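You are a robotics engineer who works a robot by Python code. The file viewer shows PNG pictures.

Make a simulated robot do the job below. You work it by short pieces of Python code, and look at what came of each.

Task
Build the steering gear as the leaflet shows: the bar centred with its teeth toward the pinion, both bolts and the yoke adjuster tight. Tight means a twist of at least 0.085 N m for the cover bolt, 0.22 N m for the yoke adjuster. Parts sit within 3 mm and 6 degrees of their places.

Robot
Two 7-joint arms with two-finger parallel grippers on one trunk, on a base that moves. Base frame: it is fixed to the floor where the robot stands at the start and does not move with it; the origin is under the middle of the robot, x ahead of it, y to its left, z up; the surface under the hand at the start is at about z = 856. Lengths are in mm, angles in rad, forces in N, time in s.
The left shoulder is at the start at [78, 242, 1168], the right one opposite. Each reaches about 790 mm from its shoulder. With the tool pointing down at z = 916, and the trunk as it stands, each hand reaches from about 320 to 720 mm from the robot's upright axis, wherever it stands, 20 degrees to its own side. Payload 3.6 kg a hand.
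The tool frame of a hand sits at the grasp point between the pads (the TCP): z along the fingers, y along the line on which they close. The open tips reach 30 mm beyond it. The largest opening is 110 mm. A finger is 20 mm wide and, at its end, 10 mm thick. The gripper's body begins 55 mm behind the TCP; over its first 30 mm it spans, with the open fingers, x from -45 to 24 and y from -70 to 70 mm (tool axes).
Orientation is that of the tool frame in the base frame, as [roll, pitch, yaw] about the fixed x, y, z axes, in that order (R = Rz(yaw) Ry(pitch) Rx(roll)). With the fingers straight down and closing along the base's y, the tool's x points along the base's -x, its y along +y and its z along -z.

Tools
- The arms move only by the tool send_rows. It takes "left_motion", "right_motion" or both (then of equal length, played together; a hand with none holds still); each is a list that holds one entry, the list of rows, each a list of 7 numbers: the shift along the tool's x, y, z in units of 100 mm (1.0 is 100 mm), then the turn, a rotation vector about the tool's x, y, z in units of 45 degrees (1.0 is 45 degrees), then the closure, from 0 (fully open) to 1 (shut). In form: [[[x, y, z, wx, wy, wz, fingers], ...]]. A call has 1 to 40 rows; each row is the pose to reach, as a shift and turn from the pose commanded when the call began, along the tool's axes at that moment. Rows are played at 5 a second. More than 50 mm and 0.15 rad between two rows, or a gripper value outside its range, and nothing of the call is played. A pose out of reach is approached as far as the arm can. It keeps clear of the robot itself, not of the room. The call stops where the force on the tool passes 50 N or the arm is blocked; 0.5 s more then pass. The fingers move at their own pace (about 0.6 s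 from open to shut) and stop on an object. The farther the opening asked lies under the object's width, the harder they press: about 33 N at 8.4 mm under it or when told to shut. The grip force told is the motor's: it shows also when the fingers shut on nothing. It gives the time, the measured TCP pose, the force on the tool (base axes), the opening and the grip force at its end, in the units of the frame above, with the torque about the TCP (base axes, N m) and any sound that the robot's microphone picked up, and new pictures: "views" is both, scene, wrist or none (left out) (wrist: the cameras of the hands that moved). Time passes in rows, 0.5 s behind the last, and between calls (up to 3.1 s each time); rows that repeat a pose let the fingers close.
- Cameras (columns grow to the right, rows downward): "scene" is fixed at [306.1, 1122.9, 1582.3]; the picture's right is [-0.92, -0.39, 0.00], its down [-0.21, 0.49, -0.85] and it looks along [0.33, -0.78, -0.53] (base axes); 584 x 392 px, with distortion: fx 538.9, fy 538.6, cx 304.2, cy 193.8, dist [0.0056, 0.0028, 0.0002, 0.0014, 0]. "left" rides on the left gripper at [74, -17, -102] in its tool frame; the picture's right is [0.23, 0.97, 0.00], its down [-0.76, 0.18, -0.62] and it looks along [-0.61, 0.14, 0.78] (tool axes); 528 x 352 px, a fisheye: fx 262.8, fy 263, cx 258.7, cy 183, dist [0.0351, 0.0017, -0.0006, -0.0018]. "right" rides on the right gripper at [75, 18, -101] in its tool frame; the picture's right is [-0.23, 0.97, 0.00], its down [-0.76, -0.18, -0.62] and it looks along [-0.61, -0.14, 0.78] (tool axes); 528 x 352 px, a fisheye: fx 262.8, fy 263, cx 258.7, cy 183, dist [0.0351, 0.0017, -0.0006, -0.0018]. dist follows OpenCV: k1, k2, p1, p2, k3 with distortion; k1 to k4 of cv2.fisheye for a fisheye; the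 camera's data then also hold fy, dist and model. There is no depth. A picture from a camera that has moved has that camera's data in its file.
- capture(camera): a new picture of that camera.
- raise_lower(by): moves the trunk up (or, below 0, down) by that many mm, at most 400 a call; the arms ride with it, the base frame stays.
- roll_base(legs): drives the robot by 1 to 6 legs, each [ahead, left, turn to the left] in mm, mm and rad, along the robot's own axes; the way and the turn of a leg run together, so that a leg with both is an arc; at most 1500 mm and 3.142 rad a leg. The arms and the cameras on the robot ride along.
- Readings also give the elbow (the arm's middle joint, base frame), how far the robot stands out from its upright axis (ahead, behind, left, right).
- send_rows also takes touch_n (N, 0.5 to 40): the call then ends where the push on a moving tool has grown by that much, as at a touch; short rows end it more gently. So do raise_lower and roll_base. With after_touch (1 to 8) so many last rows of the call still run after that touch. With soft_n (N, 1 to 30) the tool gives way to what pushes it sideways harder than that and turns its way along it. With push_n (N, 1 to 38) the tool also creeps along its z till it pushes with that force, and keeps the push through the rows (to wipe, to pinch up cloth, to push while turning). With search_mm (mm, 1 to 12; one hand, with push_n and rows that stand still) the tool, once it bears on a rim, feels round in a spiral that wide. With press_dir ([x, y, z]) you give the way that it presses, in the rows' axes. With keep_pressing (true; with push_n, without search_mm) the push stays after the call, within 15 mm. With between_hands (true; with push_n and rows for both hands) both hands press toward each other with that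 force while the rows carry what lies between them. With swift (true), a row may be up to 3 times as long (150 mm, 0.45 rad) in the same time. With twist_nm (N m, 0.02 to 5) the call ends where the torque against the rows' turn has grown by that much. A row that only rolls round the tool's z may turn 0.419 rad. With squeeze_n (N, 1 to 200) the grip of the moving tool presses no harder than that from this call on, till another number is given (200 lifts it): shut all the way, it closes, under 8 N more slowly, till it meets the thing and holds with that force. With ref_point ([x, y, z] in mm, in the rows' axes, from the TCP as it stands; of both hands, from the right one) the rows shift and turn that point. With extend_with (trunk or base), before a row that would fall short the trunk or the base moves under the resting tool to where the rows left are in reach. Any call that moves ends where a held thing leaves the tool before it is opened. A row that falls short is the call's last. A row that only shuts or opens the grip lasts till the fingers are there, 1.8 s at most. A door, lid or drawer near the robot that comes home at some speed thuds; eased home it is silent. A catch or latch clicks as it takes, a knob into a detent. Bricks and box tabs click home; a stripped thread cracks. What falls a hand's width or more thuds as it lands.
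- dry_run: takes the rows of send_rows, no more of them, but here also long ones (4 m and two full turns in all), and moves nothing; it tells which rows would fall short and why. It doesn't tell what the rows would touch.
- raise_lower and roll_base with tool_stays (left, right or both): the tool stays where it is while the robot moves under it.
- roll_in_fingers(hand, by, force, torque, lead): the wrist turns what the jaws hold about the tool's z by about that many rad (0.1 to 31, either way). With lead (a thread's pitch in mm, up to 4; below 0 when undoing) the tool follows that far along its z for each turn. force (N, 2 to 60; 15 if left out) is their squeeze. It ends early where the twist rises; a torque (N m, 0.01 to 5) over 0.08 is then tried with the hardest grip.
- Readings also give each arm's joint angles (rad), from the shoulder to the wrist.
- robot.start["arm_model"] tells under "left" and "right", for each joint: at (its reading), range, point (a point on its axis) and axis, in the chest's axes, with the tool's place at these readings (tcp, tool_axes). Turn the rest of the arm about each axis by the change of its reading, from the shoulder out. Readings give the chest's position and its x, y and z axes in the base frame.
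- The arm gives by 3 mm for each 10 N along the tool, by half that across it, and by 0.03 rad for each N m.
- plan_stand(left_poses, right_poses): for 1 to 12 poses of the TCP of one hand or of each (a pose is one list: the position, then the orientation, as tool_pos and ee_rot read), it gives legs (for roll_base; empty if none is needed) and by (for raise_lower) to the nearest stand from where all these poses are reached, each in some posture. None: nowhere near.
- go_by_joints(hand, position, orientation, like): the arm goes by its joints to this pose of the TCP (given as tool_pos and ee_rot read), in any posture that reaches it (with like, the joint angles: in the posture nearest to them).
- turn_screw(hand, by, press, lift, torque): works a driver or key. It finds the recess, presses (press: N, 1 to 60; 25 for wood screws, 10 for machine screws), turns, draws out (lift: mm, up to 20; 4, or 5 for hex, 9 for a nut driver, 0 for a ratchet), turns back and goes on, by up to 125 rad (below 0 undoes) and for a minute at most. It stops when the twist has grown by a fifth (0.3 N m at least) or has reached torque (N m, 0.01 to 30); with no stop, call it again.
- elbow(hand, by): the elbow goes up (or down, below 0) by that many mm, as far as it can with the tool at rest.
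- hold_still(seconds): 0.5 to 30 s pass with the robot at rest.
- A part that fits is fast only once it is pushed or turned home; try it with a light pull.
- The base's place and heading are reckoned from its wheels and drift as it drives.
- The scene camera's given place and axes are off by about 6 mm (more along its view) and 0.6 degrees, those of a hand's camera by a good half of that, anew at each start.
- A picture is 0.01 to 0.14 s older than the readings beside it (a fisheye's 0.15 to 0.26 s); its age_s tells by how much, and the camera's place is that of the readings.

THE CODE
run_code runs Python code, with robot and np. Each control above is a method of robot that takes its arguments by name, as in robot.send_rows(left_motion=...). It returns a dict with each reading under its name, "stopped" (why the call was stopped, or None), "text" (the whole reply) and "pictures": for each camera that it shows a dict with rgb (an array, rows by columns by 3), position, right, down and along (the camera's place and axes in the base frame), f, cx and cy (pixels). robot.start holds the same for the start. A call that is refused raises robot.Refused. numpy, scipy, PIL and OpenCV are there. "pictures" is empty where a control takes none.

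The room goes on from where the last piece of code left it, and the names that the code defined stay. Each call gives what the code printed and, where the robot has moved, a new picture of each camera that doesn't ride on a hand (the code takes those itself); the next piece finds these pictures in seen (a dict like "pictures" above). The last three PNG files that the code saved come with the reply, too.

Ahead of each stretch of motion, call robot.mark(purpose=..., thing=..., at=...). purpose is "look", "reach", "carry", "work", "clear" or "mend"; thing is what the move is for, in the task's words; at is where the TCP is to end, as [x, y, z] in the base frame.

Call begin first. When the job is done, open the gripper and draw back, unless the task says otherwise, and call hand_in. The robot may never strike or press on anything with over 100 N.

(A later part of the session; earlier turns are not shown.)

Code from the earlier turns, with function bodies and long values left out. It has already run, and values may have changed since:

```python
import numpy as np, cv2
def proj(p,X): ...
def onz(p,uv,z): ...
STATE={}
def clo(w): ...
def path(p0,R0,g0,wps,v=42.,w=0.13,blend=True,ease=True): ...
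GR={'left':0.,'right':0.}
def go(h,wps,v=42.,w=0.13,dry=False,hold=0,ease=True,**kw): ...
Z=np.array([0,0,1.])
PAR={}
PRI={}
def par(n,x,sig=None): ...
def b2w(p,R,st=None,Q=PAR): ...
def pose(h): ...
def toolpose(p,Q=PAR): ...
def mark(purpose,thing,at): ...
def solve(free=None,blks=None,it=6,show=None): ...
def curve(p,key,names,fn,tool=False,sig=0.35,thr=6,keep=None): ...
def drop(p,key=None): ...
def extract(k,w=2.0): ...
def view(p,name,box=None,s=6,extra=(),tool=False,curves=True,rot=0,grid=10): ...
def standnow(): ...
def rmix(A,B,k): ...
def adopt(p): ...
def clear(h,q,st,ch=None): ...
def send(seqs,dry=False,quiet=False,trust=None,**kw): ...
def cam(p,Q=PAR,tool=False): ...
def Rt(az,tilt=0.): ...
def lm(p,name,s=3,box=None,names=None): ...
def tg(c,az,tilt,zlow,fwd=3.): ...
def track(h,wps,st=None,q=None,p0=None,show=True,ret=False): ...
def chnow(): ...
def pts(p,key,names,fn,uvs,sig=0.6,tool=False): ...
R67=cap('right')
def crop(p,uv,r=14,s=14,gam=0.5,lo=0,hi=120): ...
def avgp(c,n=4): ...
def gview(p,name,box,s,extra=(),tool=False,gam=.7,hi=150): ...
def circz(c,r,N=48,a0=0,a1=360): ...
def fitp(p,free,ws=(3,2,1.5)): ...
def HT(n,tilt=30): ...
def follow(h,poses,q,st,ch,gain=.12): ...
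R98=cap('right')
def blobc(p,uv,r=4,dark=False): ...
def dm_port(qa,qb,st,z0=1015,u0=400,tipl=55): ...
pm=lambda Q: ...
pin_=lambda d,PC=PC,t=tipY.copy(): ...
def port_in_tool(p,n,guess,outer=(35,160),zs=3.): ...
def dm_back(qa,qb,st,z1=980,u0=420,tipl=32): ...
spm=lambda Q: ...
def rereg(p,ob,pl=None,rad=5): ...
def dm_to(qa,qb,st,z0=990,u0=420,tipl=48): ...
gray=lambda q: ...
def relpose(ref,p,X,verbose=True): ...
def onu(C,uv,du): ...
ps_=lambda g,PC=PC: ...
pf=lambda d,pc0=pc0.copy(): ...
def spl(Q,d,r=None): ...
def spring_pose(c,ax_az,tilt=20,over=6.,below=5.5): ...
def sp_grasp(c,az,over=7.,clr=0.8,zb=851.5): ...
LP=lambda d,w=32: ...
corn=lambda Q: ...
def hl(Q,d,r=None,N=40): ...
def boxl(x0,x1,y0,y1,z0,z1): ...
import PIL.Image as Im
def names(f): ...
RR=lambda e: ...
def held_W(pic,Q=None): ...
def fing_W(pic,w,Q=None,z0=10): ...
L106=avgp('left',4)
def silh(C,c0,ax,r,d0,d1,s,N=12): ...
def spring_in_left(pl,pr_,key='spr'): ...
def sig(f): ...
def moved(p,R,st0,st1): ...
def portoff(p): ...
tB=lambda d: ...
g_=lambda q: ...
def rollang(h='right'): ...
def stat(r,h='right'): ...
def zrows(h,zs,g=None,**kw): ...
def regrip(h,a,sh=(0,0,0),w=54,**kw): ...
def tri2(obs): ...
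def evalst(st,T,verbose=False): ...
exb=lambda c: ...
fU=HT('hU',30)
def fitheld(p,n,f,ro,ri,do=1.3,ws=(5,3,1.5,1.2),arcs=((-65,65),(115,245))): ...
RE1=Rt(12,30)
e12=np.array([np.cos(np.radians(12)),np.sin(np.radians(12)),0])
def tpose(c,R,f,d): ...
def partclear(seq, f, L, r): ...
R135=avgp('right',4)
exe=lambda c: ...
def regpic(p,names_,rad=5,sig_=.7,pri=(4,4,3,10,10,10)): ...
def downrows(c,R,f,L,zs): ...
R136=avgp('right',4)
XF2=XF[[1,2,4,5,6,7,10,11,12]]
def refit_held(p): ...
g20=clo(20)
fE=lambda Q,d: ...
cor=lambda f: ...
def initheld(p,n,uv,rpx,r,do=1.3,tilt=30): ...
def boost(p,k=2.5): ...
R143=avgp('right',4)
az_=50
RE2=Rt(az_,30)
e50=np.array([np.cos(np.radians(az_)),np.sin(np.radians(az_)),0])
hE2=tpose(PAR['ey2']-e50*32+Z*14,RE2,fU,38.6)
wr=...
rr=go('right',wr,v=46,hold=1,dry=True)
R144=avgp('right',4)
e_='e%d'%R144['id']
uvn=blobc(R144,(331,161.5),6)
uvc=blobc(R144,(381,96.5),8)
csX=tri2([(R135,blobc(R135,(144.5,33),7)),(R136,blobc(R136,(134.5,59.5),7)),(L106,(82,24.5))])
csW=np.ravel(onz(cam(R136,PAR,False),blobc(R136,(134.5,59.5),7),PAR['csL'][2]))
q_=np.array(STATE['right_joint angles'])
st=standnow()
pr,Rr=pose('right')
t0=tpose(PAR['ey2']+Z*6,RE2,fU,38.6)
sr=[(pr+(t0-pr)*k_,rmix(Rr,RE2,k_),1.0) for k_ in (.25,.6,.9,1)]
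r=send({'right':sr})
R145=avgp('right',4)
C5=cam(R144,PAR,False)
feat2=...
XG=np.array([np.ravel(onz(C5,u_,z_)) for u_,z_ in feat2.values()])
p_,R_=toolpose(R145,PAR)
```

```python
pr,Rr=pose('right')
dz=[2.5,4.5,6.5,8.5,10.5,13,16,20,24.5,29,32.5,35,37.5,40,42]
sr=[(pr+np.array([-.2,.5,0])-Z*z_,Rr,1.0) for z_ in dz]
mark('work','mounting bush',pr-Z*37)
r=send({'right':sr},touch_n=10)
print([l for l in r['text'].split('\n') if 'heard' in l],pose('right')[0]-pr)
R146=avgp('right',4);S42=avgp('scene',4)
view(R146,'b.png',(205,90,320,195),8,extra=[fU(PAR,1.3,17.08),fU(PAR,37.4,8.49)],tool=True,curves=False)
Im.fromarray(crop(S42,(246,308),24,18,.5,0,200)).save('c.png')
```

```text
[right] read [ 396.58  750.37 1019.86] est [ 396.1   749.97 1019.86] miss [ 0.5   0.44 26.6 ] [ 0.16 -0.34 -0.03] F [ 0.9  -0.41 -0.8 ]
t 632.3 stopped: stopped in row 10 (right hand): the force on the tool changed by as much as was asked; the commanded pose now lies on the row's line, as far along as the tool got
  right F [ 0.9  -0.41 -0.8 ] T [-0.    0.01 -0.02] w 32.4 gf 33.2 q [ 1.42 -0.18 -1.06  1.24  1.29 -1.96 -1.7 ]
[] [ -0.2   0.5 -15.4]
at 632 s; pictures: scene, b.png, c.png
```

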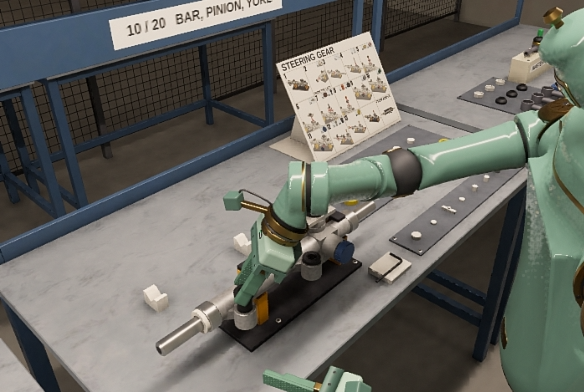

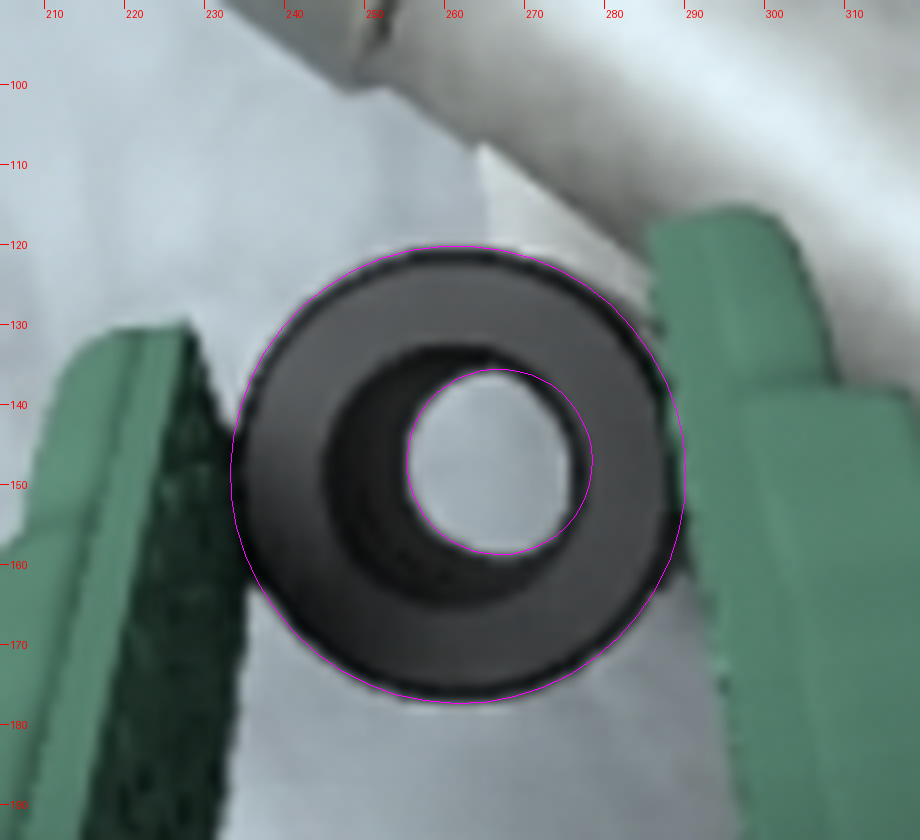

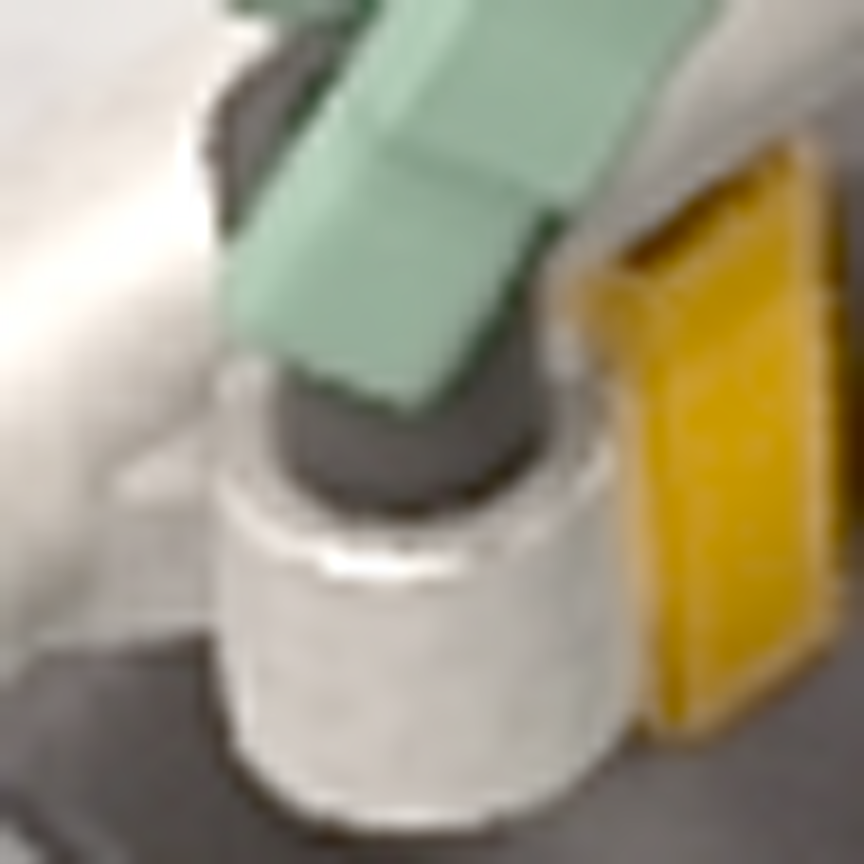

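```python
pr,Rr=pose('right')
dz=[2,5,8.5,12,15.5,19,22,25,27.5,30,32.5,35,37.5,40]
sr=[(pr-Z*z_,Rr,1.0) for z_ in dz]
r=send({'right':sr},touch_n=29)
print([l for l in r['text'].split('\n') if 'heard' in l],pose('right')[0]-pr)
R147=avgp('right',4);S43=avgp('scene',4)
view(R147,'b.png',(205,90,320,195),8,extra=[fU(PAR,1.3,17.08),fU(PAR,37.4,8.49)],tool=True,curves=False)
Im.fromarray(crop(S43,(246,308),24,18,.5,0,200)).save('c.png')
```

```text
[right] read [396.29 750.84 994.56] est [396.1  749.97 994.56] miss [ 0.22  0.9  14.7 ] [ 0.32 -0.76  0.14] F [-0.46  2.07  4.  ]
t 635.8 stopped: stopped in row 14 (right hand): the force on the tool changed by as much as was asked; the commanded pose now lies on the row's line, as far along as the tool got
  right F [-0.46  2.07  4.  ] T [ 0.05 -0.11  0.03] w 32.0 gf 33.1 q [ 1.37 -0.16 -1.09  1.25  1.23 -1.9  -1.73]
[] [  0.    0.  -25.3]
at 636 s; pictures: scene, b.png, c.png
```

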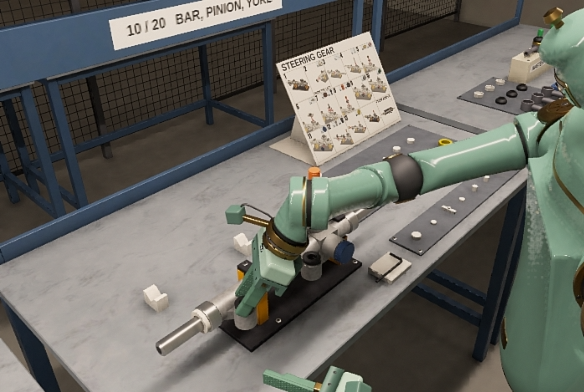

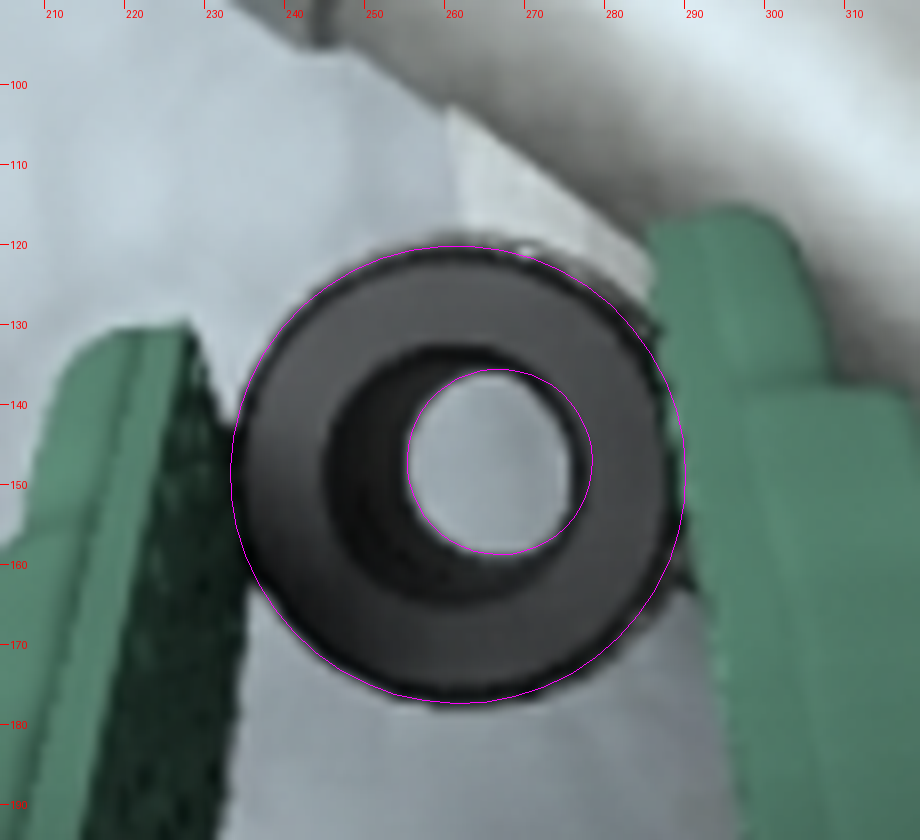

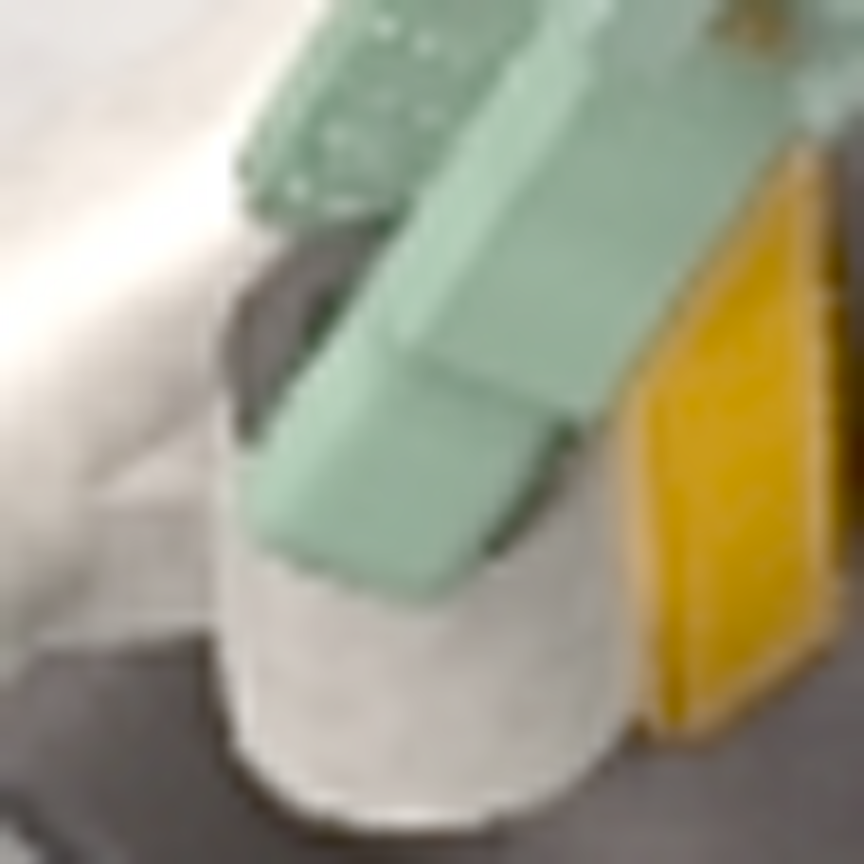

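```python
pr,Rr=pose('right')
g42=clo(42)
sr=[(pr,Rr,g42),(pr+Z*4.5,Rr,g42),(pr+Z*9,Rr,g42),(pr+Z*13,Rr,g42),(pr+Z*14,Rr,g20),(pr+Z*14,Rr,g20)]+[(pr+Z*z_,Rr,g20) for z_ in (10.5,8,5.5,3,.5,-2,-4.5,-7,-9.5,-12)]
r=send({'right':sr},touch_n=29)
print([l for l in r['text'].split('\n') if 'heard' in l],pose('right')[0]-pr)
R148=avgp('right',4);S44=avgp('scene',4)
view(R148,'b.png',(205,90,320,195),8,curves=False)
Im.fromarray(crop(S44,(246,308),24,18,.5,0,200)).save('c.png')
```

```text
[right] read [ 397.17  750.54 1001.46] est [ 396.1   749.97 1001.46] miss [ 1.09  0.58 18.9 ] [ 0.43 -1.06  0.16] F [0.08 1.21 4.9 ]
t 640.2 stopped: stopped in row 14 (right hand): the force on the tool changed by as much as was asked; the commanded pose now lies on the row's line, as far along as the tool got
  right F [0.08 1.21 4.9 ] T [ 0.01 -0.03 -0.01] w 20.4 gf 0.2 q [ 1.39 -0.17 -1.08  1.25  1.25 -1.92 -1.72]
  > heard: snap
['heard: snap'] [0.  0.  6.9]
at 640 s; pictures: scene, b.png, c.png
```

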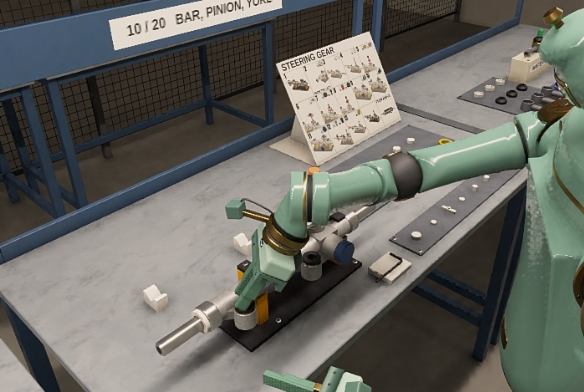

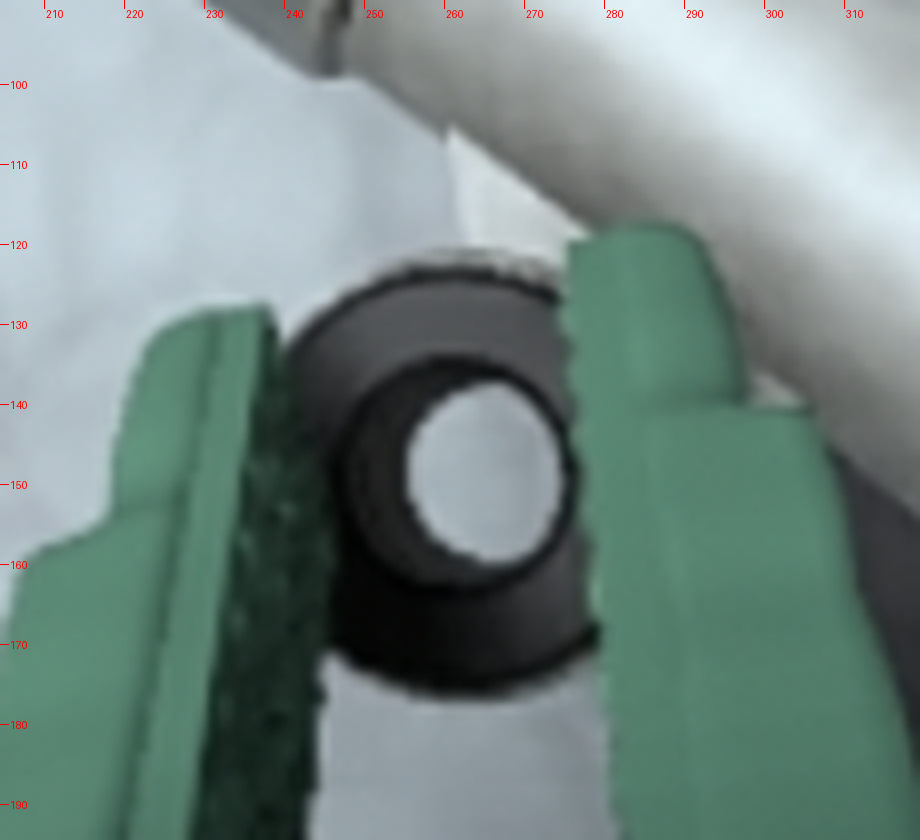

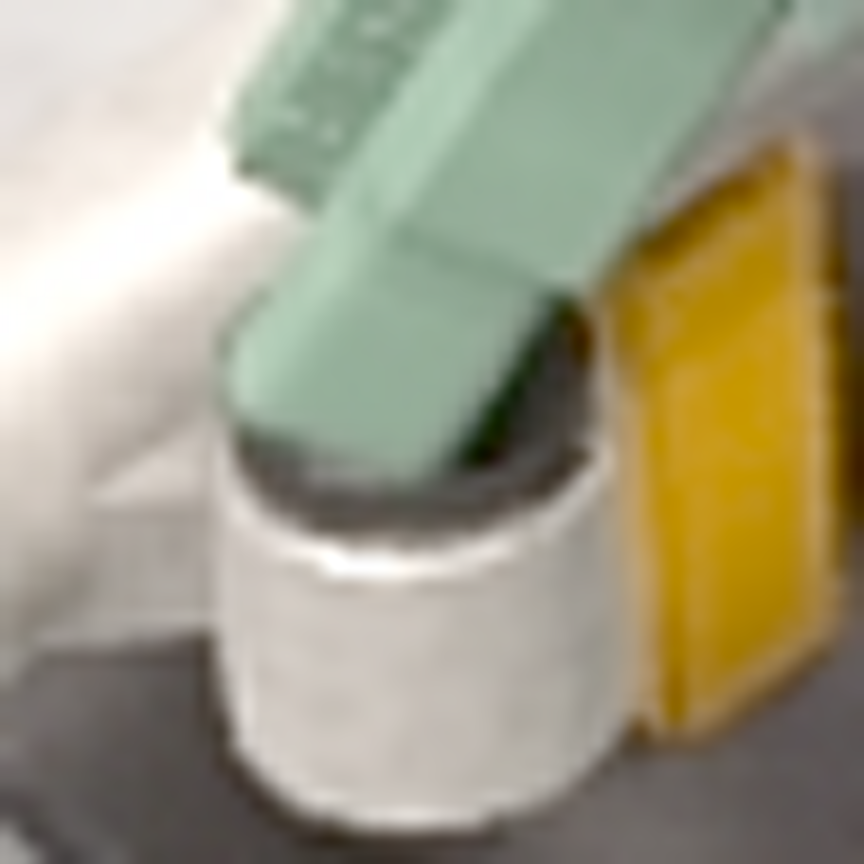

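```python
pr,Rr=pose('right')
gs1,Rs1=tg([382,-118,900],-80,30,892,2.);hs1=gs1+Z*55
g40=clo(40)
wback2=[(pr+Z*25+[-10,-12,0],Rr,clo(24)),(np.array([362,630,1045.]),Rt(35,26),clo(30)),(np.array([380,510,1042.]),Rt(12,17),g40),(np.array([448,380,1035.]),Rt(-8,8),g40)]
wr=wback2+[(np.array([500,190,1015.]),Rt(-35,5),g40),(np.array([465,20,995.]),Rt(-62,15),g40),(hs1,Rs1,g40)]
track('right',[(w_[0],w_[1],0) for w_ in wr]+[(gs1,Rs1,0)])
sr=path(pr,Rr,GR['right'],wr,v=48);print(len(sr),partclear(sr,fE,0,10))
rr=go('right',wr+[(gs1,Rs1,g40)],v=48,dry=True)
```

```text
[ 386.  738. 1026.] margin (0.28, 2, 0.0) q [ 1.46 -0.12 -1.13  1.35  1.38 -1.99 -1.6 ] elbow [ 375.  395. 1092.] (69, 'fore', 'pinion')
[ 362.  630. 1045.] margin (0.36, 2, 0.0) q [ 1.79  0.16 -1.46  1.79  1.87 -2.04 -0.95] elbow [ 429.  329. 1183.] (72, 'fore', 'pinion')
[ 380.  510. 1042.] margin (0.46, 4, 0.0) q [ 1.98  0.46 -1.62  2.05  2.16 -1.98 -0.59] elbow [ 450.  238. 1233.] (60, 'cam', 'pinion')
[ 448.  380. 1035.] margin (0.37, 4, 0.0) q [ 1.96  0.92 -1.62  2.14  2.29 -2.02 -0.59] elbow [ 444.   95. 1209.] (40, 'palm', 'pinion')
[ 500.  190. 1015.] margin (0.32, 4, 0.0) q [ 1.58  1.5  -1.26  2.14  2.29 -2.13 -0.64] elbow [ 348.  -52. 1164.] (80, 'palm', 'pinion')
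[465.  20. 995.] margin (0.29, 4, 0.0) q [ 1.22  2.03 -1.18  2.22  1.99 -1.75 -0.73] elbow [ 215. -109. 1229.] (167, 'palm', 'bar')
[ 381. -110.  978.] margin (0.21, 2, 0.0) q [ 1.43  2.36 -1.55  2.3   1.64 -1.76 -0.63] elbow [ 104. -115. 1224.] (154, 'palm', 'bench')
[ 381. -110.  923.] margin (0.22, 4, 0.0) q [ 1.3   2.27 -1.7   2.27  1.42 -1.52 -0.57] elbow [ 136. -115. 1235.] (99, 'palm', 'bench')
23 [(27, 6), (29, 6), (59, 8), (52, 8), (49, 7), (43, 4), (44, 4), (34, 7), (25, 7), (35, 3), (41, 2), (44, 2), (70, 2), (109, 2), (149, 2), (186, 2), (216, 2), (250, 2), (284, 2), (314, 2), (347, 2), (373, 2), (386, 2)]
every row is in reach
at 640 s; pictures: scene
```

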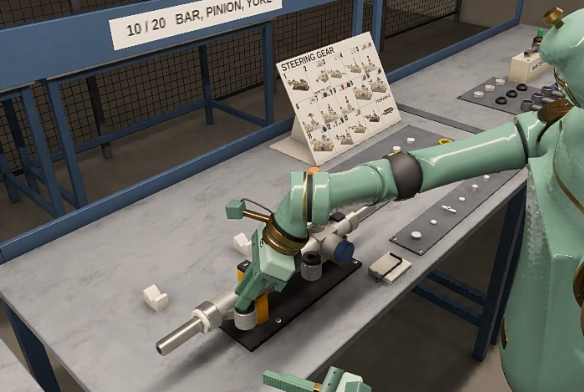

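```python
mark('reach','steel sleeve',gs1)
r=go('right',wr,v=48,hold=1)
R149=avgp('right',4)
lm(R149,'a.png',2)
view(R149,'b.png',(215,55,315,185),8,extra=[circz([382,-118,900],14),circz([383,-173,900],14)],curves=False)
```

```text
(resynced)
  [right] read [ 375.68 -110.83  983.82] est [ 375.68 -110.83  983.82] miss [-4.89 -0.94  6.11] [-0.23  0.94 -0.06] F [-0.63 -0.02 -0.5 ]
t 645.4 stopped: None
  right F [-0.63 -0.02 -0.5 ] T [ 0.03 -0.02 -0.01] w 39.4 gf 0.1 q [ 1.54  2.37 -1.58  2.31  1.69 -1.9  -0.61]
at 645 s; pictures: scene, a.png, b.png
```

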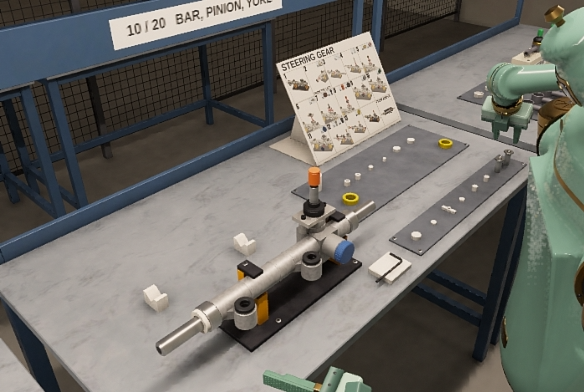

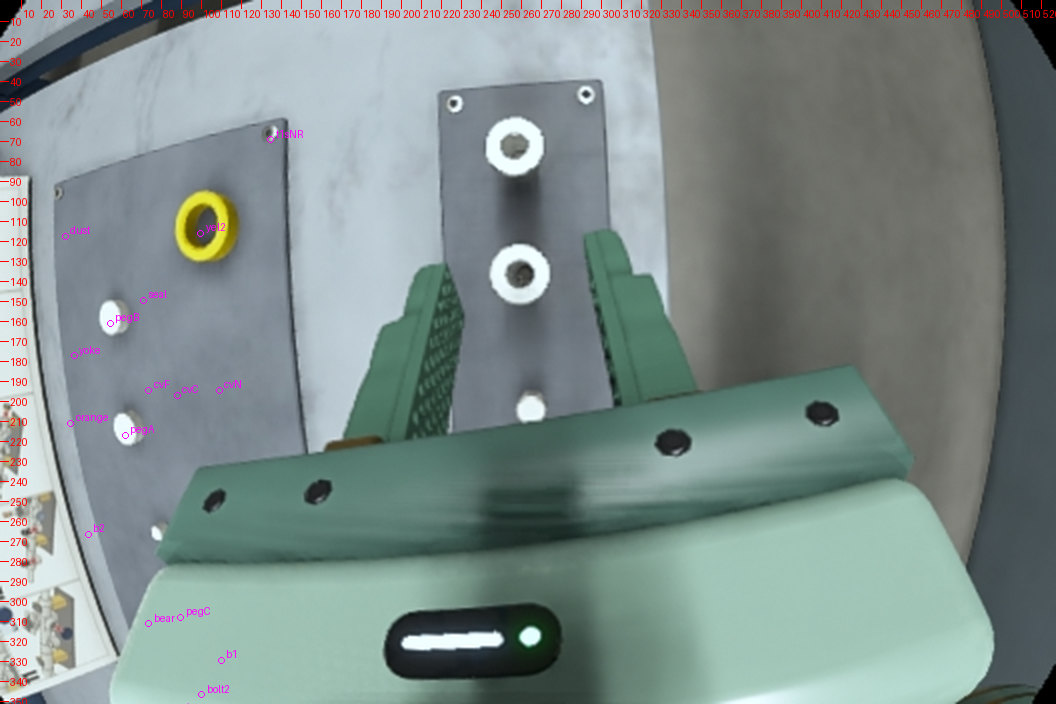

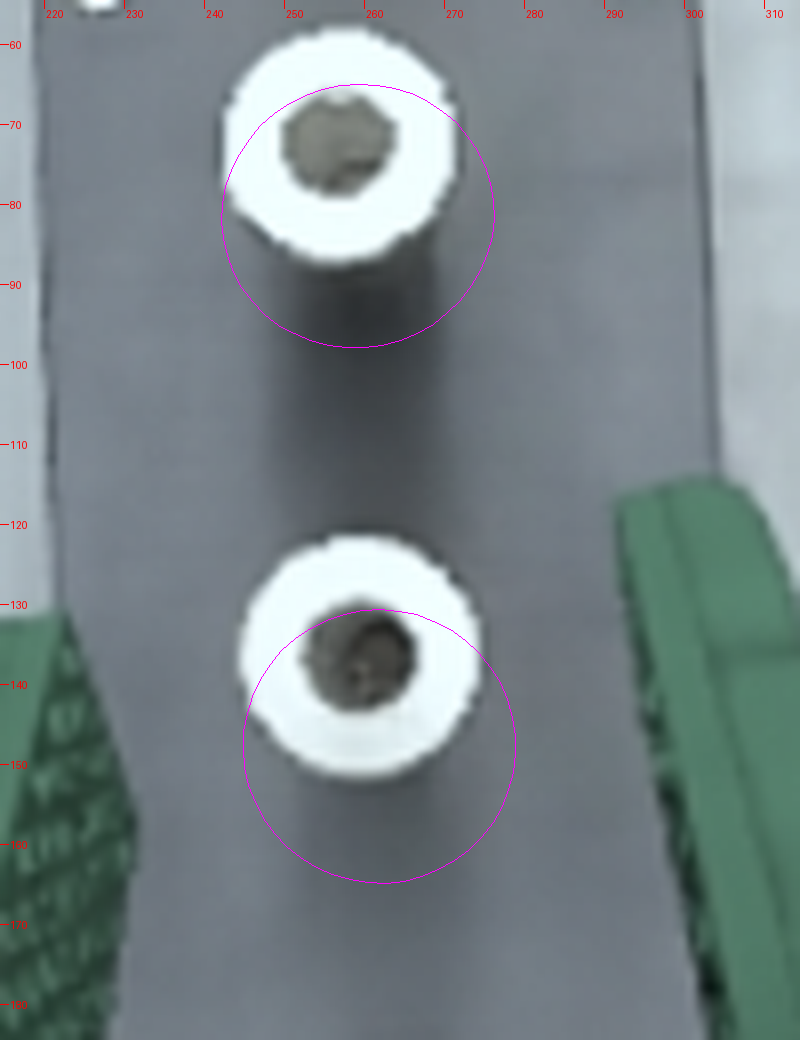

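```python
e_='e%d'%R149['id'];PRI[e_][1][:]=[4,4,3,8,8,8]
uv_={'pegB':(55.3,158.2),'pegA':(61.8,213.5),'t1sFR':blobc(R149,(28.7,95.7),4),'t1sNR':blobc(R149,(135.5,66.2),4),'yel2':(101.3,112.4)}
pts(R149,'reg',[],lambda Q,ns=list(uv_):[Q[n_][:3] for n_ in ns],list(uv_.values()),.8);solve([e_]);print(PAR[e_],(np.array(list(uv_.values()))-proj(cam(R149,PAR,False),np.array([PAR[n_][:3] for n_ in uv_]))).round(1).tolist())
C=cam(R149,PAR,False)
sA=np.ravel(onz(C,blobc(R149,(227,51.5),5),856));sB=np.ravel(onz(C,blobc(R149,(293,47),5),856));pg=np.ravel(onz(C,(265.3,203.5),872));print(sA,sB,pg)
for q in (R67,R98):
    print(proj(cam(q,PAR,False),np.array([sA,sB])).round(1).tolist())
print('obs R67',blobc(R67,(521.5,72.5),3),blobc(R67,(512.7,100.7),3),'R98',blobc(R98,(517.5,105.3),3))
o67=np.array([[521.7,72.4],[512.8,100.6]])-proj(cam(R67,PAR,False),np.array([sA,sB]));o98=np.array([517.5,105.2])-proj(cam(R98,PAR,False),np.array([sB]))[0];print(o67,o98)
o67=o67.mean(0)
print(tri2([(R149,(259.4,136.5)),(R67,np.array([504.5,87.5])-o67)]),tri2([(R149,(259.4,136.5)),(R98,np.array([503.4,87.8])-o98)]),tri2([(R149,(256.9,72.6)),(R67,np.array([520.6,91.7])-o67)]))
for z_ in (895,900,905): print(z_,onz(C,(259.4,136.5),z_),onz(C,(256.9,72.6),z_))
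```

```text
[ 2.94  3.28  1.23  4.76  8.63 -0.1 ] [[0.7, -0.1], [-0.4, -1.0], [-1.8, 1.0], [0.7, 0.1], [0.5, -0.1]]
[ 420.21 -213.34  856.  ] [ 354.84 -214.79  856.  ] [384.39 -60.61 872.  ]
[[521.5, 70.8], [512.9, 98.4]]
[[530.9, 57.0], [519.3, 99.6]]
obs R67 [524.08  72.54] [514.82 101.41] R98 [517.62 105.12]
[[ 0.19  1.61]
 [-0.06  2.15]] [-1.78  5.64]
[ 386.06 -123.62  895.03] [ 385.99 -123.59  895.15] [ 386.92 -178.06  895.8 ]
895 [ 386.56 -123.74  895.  ] [ 387.42 -178.41  895.  ]
900 [ 386.11 -123.67  900.  ] [ 386.95 -177.09  900.  ]
905 [ 385.66 -123.59  905.  ] [ 386.48 -175.77  905.  ]
at 645 s; pictures: none, as the robot has not moved
```

```python
adopt(R149)
par('sv1',[386.5,-123.7,895.3],[2,2,1.5]);par('sv2',[387.4,-178.3,895.3],[2,2,1.5])
gs1,Rs1=tg(PAR['sv1'],-80,30,888.0,2.5)
pr,Rr=pose('right');g38=clo(38)
sr=path(pr,Rr,GR['right'],[(gs1+Z*20,Rs1,g38),(gs1,Rs1,g38)],v=16);sr+=[sr[-1]]
r=send({'right':sr})
R150=avgp('right',3)
par('hV',np.r_[Rs1.T@(PAR['sv1']-gs1),0,0],[3,3,3,.01,.01]);fV=HT('hV',30);print(PAR['hV'])
view(R150,'a.png',(215,50,315,190),7,extra=[fV(PAR,0,12.5),fV(PAR,0,6)],tool=True,curves=False)
lm(R150,'b.png',2,names=['t1sNR','t1sFR','yel2','pegB'])
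```

```text
[right] read [ 382.84 -117.26  917.3 ] est [ 384.74 -115.16  918.57] miss [-2.19 -2.27 -1.4 ] [-0.66 -0.48 -0.19] F [ 0.71  0.38 -0.3 ]
t 647.1 stopped: None
  right F [ 0.71  0.38 -0.3 ] T [0.03 0.01 0.01] w 38.5 gf 0.0 q [ 1.63  2.31 -1.85  2.24  1.41 -1.73 -0.61]
[-3.98  0.   24.73  0.    0.  ]
at 647 s; pictures: scene, a.png, b.png
```

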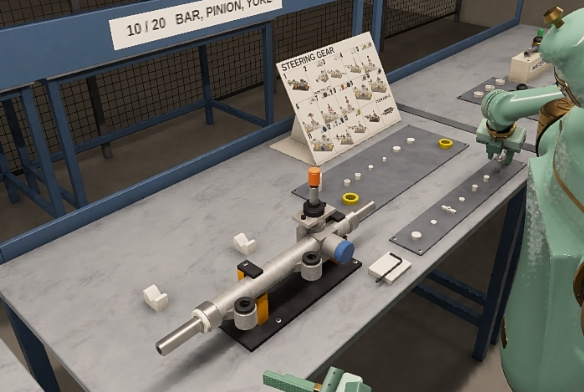

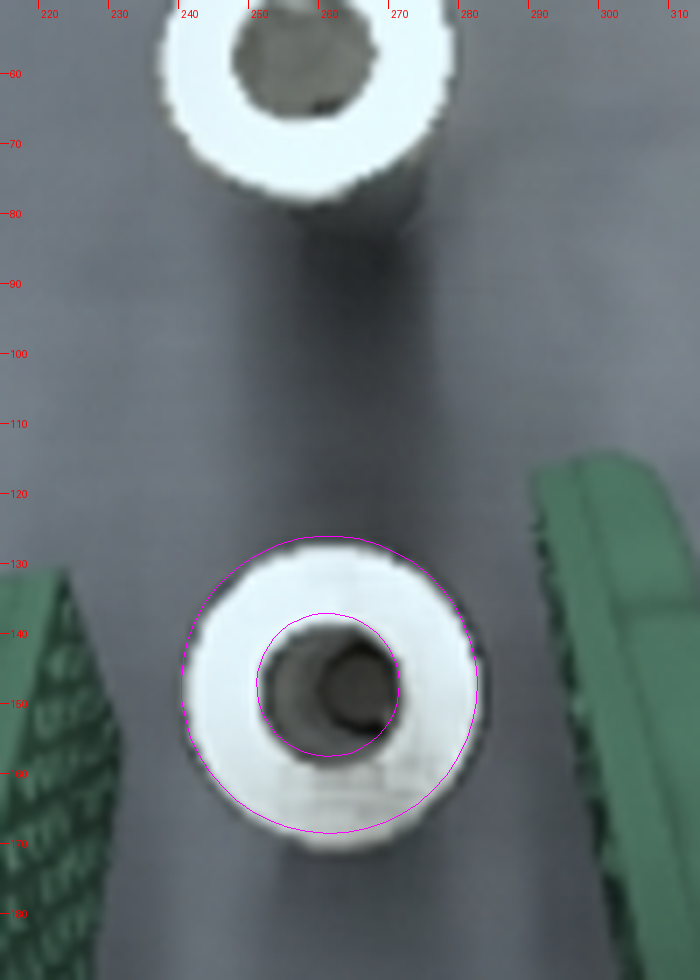

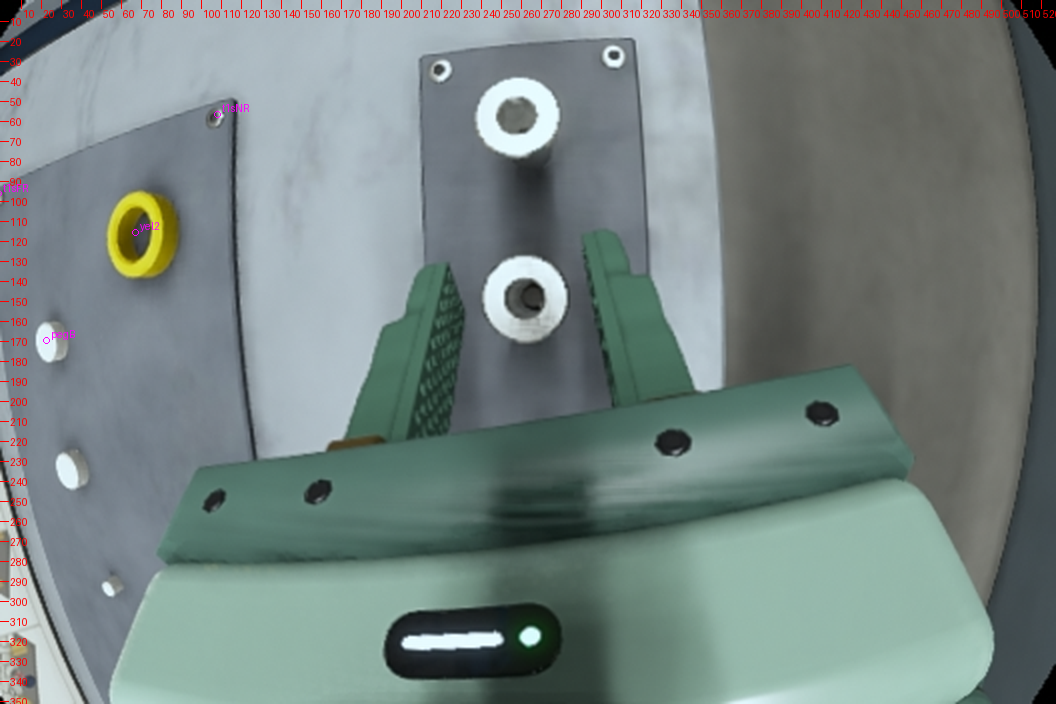

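```python
e_='e%d'%R150['id'];PRI[e_][1][:]=[3,3,3,6,6,6]
uv_={'pegB':(23.3,170.7),'pegA':(34,234.5),'t1sNR':blobc(R150,(107.3,58.5),5),'yel2':(67.8,116.2)}
pts(R150,'reg',[],lambda Q,ns=list(uv_):[Q[n_][:3] for n_ in ns],list(uv_.values()),1.)
pts(R150,'scr',[],lambda Q:[sA,sB],[blobc(R150,(220,35),6),blobc(R150,(307,27.5),6)],.3)
pts(R150,'sv',['sv1','sv2'],lambda Q:[Q['sv1'],Q['sv2']],[(261.8,148.7),(257.9,57.3)],.2)
pts(R149,'sv',['sv1','sv2'],lambda Q:[Q['sv1'],Q['sv2']],[(259.4,136.5),(256.9,72.6)],.2)
solve([e_,'sv1','sv2']);print(PAR[e_],PAR['sv1'],PAR['sv2'])
p_,R_=toolpose(R150,PAR);PAR['hV'][:3]=R_.T@(PAR['sv1']-p_);print(PAR['hV'],cor(fV))
assert cor(fV)[1]>4.5
pr,Rr=pose('right')
r=send({'right':[(pr,Rr,1.0)]})
R151=avgp('right',3)
view(R151,'a.png',(225,110,300,185),11,extra=[fV(PAR,.5,13),fV(PAR,0,6),fV(PAR,40,4.9)],tool=True,curves=False)
```

```text
[ 0.36 -0.26  0.15 -5.55 -1.88 -1.22] [ 386.47 -123.64  895.5 ] [ 387.37 -178.24  896.25]
[-4.59  0.12 24.24  0.    0.  ] [-1.66  7.96]
  [right] read [ 383.72 -118.08  917.6 ] est [ 384.64 -115.45  918.47] miss [-1.11 -2.89 -0.96] [-0.51 -0.48 -0.09] F [ 0.06 -0.18  0.29]
t 647.6 stopped: None
  right F [ 1.52 -0.07  0.7 ] T [ 0.02 -0.02 -0.03] w 24.6 gf 32.9 q [ 1.63  2.31 -1.85  2.24  1.41 -1.73 -0.61]
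at 648 s; pictures: scene, a.png
```

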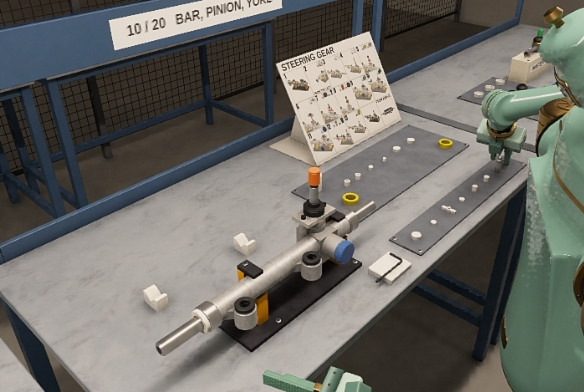

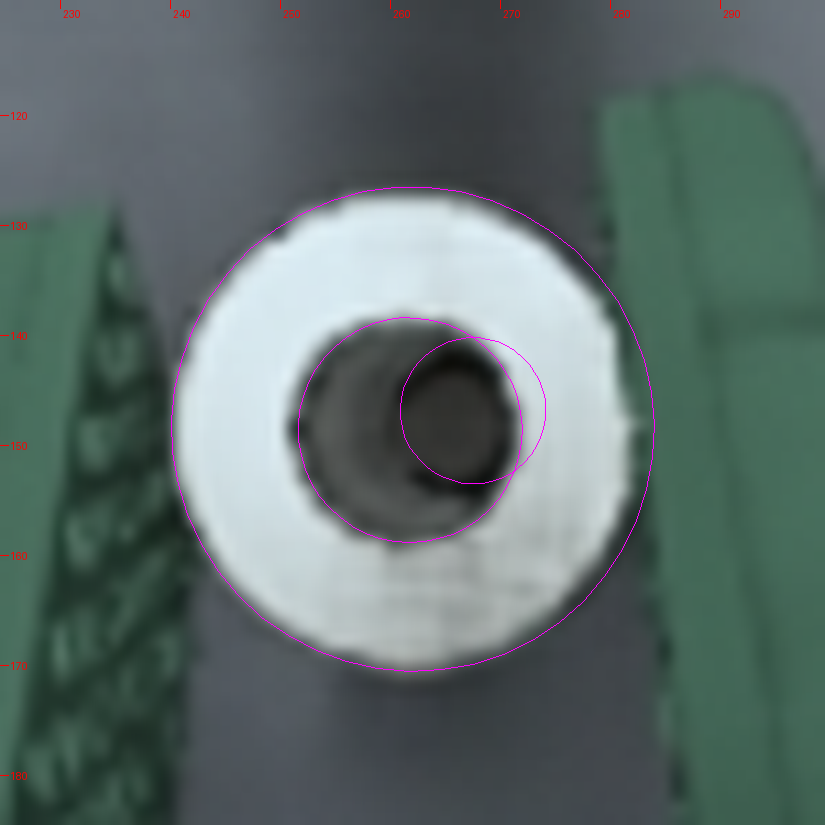

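```python
pr,Rr=pose('right');LV=41.
bT1=PAR['ey1']+[-.7,-.2,7.3];bT2=PAR['ey2']+[0,0,7.3]
hV1=tpose(bT1-e12*26+Z*13,RE1,fV,LV)
def wto(pr,Rr): return [(pr+Z*38,Rr,None),(np.array([465,20,1003.]),Rt(-62,15),None),(np.array([500,190,1035.]),Rt(-35,5),None),(np.array([447,383,1066.]),Rt(-8,8),None),(np.array([383,510,1068.]),Rt(4,18),None)]
wr=wto(pr,Rr)+[(hV1,RE1,None)]
sr=path(pr,Rr,1.0,wr,v=46);print(partclear(sr,fV,LV,11))
rr=go('right',wr,v=46,hold=1,dry=True)
assert 'every row' in rr['text']
mark('carry','steel sleeve',tpose(bT1,RE1,fV,3))
r=go('right',wr,v=46,hold=1)
R152=avgp('right',4)
lm(R152,'a.png',2,names=['psNL','psNR','t2sFL','t2sNL','t1sNL','eye1','eye2'])
exb=lambda c:[circz(c,9.69),circz(c,15.7)]
gview(R152,'b.png',(220,75,305,180),9,extra=exb(bT1),gam=.7,hi=230)
```

```text
[(384, 2), (366, 2), (335, 2), (306, 2), (281, 2), (248, 2), (217, 2), (178, 2), (139, 2), (101, 2), (66, 2), (39, 2), (35, 2), (43, 2), (35, 5), (30, 5), (33, 4), (26, 4), (27, 8), (20, 8)]
every row is in reach
  [right] read [ 375.53  590.86 1042.16] est [ 375.09  590.75 1044.79] miss [ 0.63  0.13 -3.76] [-0.3  -0.15 -0.24] F [0.02 1.08 0.3 ]
t 652.2 stopped: None
  right F [0.02 1.08 0.3 ] T [-0.04 -0.06  0.02] w 24.6 gf 33.0 q [ 1.75  0.17 -1.45  1.86  2.05 -2.43 -0.31]
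at 652 s; pictures: scene, a.png, b.png
```

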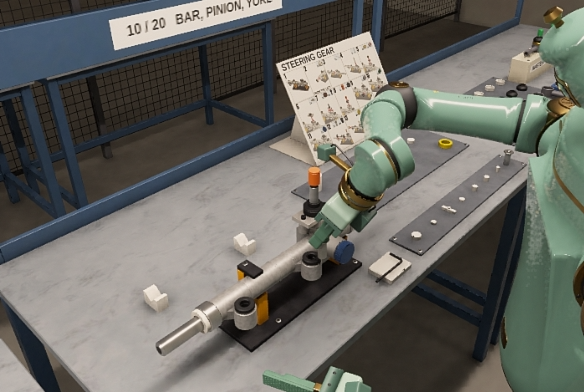

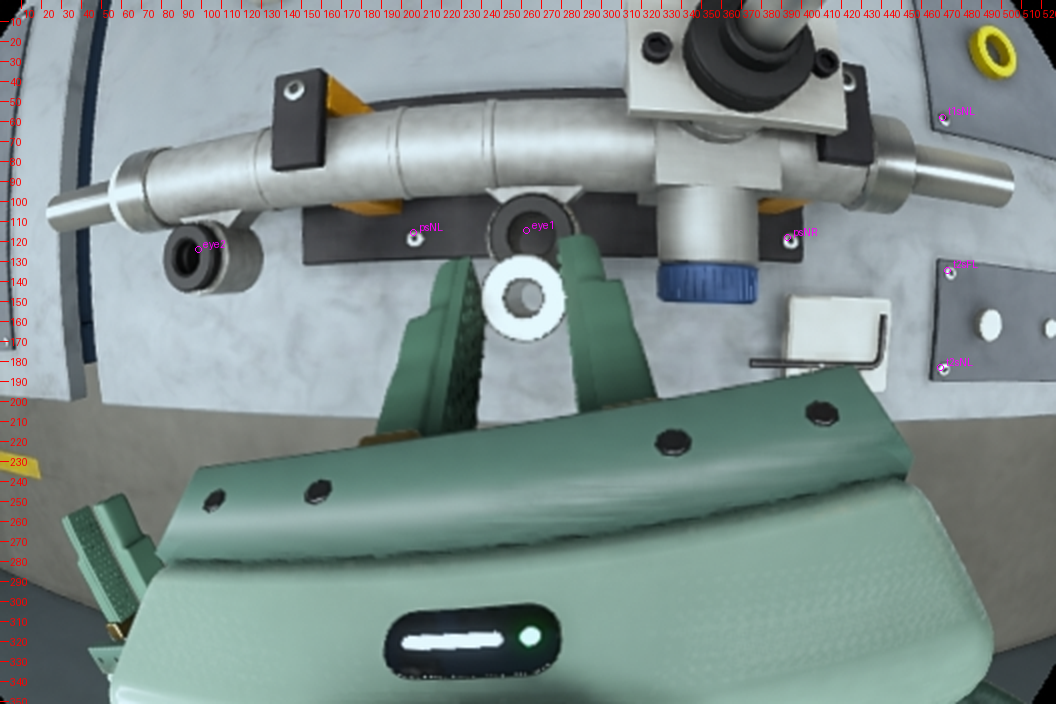

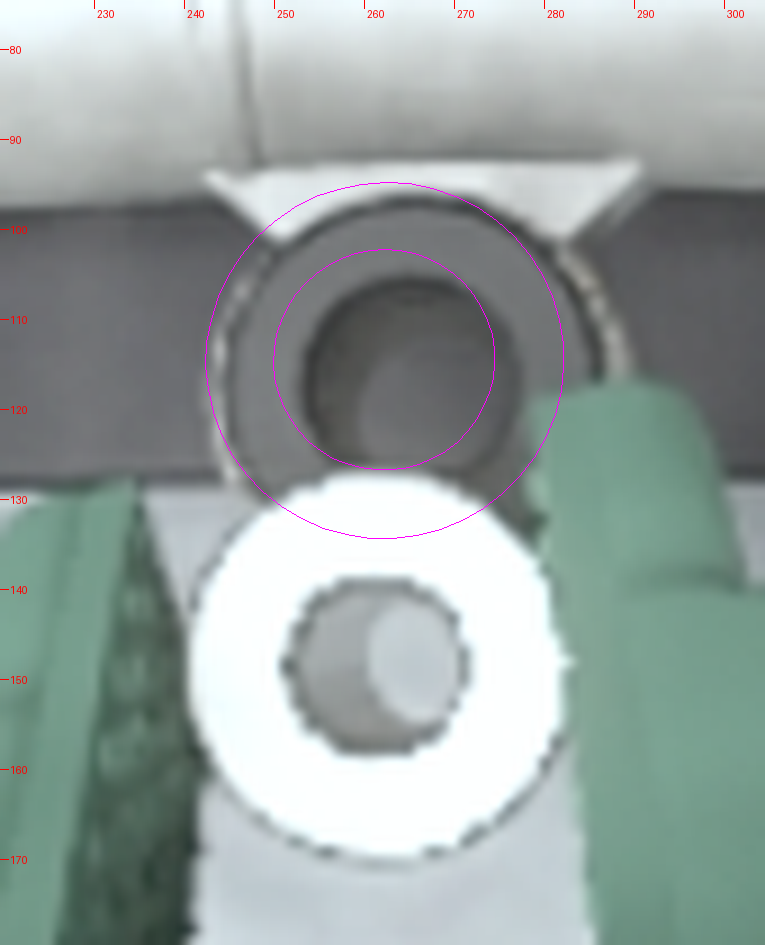

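```python
relpose(R135,R152,XF2);e_='e%d'%R152['id']
par('bT',bT1,[1.5,1.5,.3])
c_=np.ravel(onz(cam(R152,PAR,False),(265.3,117.3),bT1[2]));PAR['bT'][:]=c_
R152b=dict(R152)
curve(R152,'bi',['bT'],lambda Q,C:circz(Q['bT'],9.69,30,-110,130),thr=3)
fitp(R152,['bT'],ws=(1.5,1.2));print(PAR['bT']-bT1,c_-bT1)
par('svD',[12.3,6.0,5.2],[.5,.5,.5]);PRI['hV'][0][:]=PAR['hV'];PRI['hV'][1][:]=[1,1,.3,60,60]
curve(R152,'ho',['hV','svD'],lambda Q,C:fV(Q,0,Q['svD'][0],40),tool=True)
curve(R152,'hi',['hV','svD'],lambda Q,C:fV(Q,0,Q['svD'][1],30),tool=True)
curve(R152,'hb',['hV','svD'],lambda Q,C:fV(Q,40.5,Q['svD'][2],16,-185,-10),tool=True,thr=3)
for w_ in (2,1.5):
    for k in ('ho','hi','hb'): extract((R152['id'],k),w_)
    solve(['hV','svD'])
print(PAR['hV'],PAR['svD'])
view(R152,'b.png',(235,90,295,178),11)
p_,R_=toolpose(R152,PAR);print(p_+R_@fV(PAR,LV)-PAR['bT'],R_@(fV(PAR,1)-fV(PAR,0)))
```

```text
[  1.26   2.56  -2.35  -3.43 -11.64  -4.42] [0.1 0.  0.  0.1 0.2 0.2 0.2 0.1 0.1]
{'bT': array([408.1 , 597.29, 968.64])}
[-0.22 -0.4  -0.  ] [-0.27 -0.53  0.  ]
[ -4.4   -0.14  24.24  -0.47 -18.26] [12.31  6.12  5.25]
[-23.52  -2.75   9.71] [-0.   -0.01 -1.  ]
at 652 s; pictures: b.png
```

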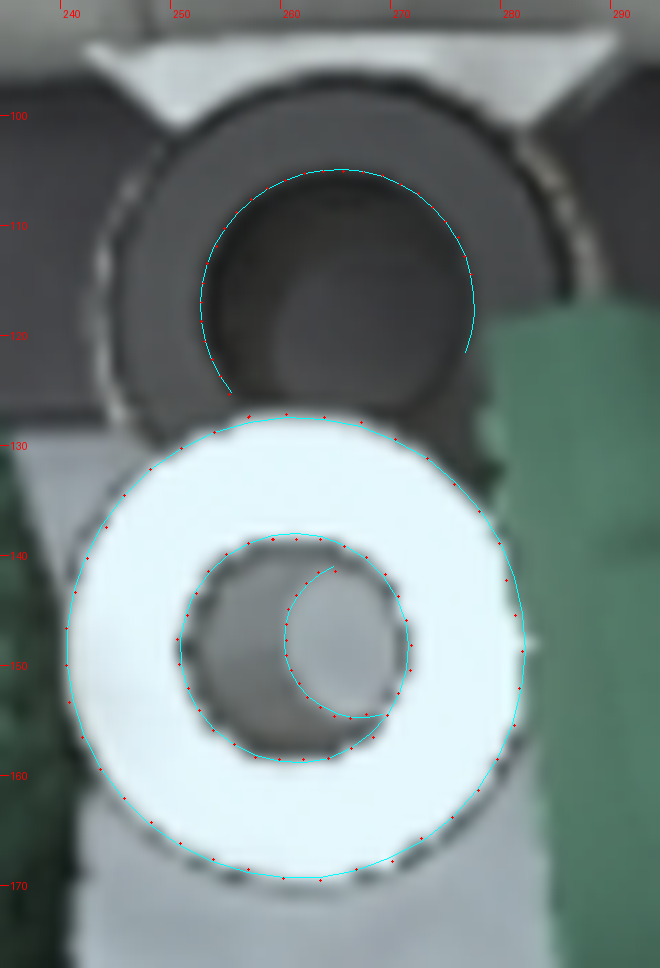

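```python
adopt(R152);pr,Rr=pose('right')
t0=tpose(PAR['bT']+Z*5,RE1,fV,LV)
sr=[(pr+(t0-pr)*k_,rmix(Rr,RE1,k_),1.0) for k_ in (.25,.6,.9,1)]
r=send({'right':sr})
R153=avgp('right',3);relpose(R152,R153,XF2)
p_,R_=toolpose(R153,PAR);off=p_+R_@fV(PAR,LV)-PAR['bT'];print(off)
assert np.linalg.norm(off[:2])<3 and off[2]>2
pr,Rr=pose('right')
dz=np.array([-2.5,-.5,1.5,3.5,5.5,8,11,15,19.5,24,28,31,33.5,36])+off[2]
sr=[(pr-[off[0],off[1],0]-Z*z_,Rr,1.0) for z_ in dz]
mark('work','steel sleeve',pr-Z*37)
r=send({'right':sr},touch_n=12)
print([l for l in r['text'].split('\n') if 'heard' in l],'end depth',pose('right')[0][2]-pr[2]+off[2])
R154=avgp('right',3);S45=avgp('scene',4)
view(R154,'b.png',(215,100,310,195),9,extra=[fV(PAR,0,12.3),fV(PAR,40.5,5.25)],tool=True,curves=False)
Im.fromarray(crop(S45,(311,256),24,18,.5,0,200)).save('c.png')
```

```text
[right] read [ 399.03  592.94 1037.66] est [ 400.56  595.33 1037.81] miss [-1.79 -2.6  -0.16] [0.04 0.2  0.34] F [ 0.46 -0.36 -0.5 ]
t 653.3 stopped: None
  right F [ 0.46 -0.36 -0.5 ] T [-0.    0.01  0.  ] w 24.6 gf 32.9 q [ 1.68  0.2  -1.39  1.82  1.98 -2.45 -0.41]
[-0.2  -0.4  -0.22 -0.98 -5.97  2.15] [0.3 0.1 0.1 0.1 0.2 1.1 0.3 0.2 0.2]
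[-0.04 -0.69  4.81]
  [right] read [ 398.07  592.18 1002.56] est [ 400.6   596.02 1002.56] miss [-2.65 -3.75  5.56] [0.03 0.16 0.27] F [ 0.13 -0.06  2.2 ]
t 657.0 stopped: stopped in row 14 (right hand): the force on the tool changed by as much as was asked; the commanded pose now lies on the row's line, as far along as the tool got
  right F [ 0.13 -0.06  2.2 ] T [-0.04 -0.   -0.02] w 24.6 gf 32.9 q [ 1.59  0.2  -1.41  1.82  1.87 -2.41 -0.43]
[] end depth -30.44690781796953
at 657 s; pictures: scene, b.png, c.png
```

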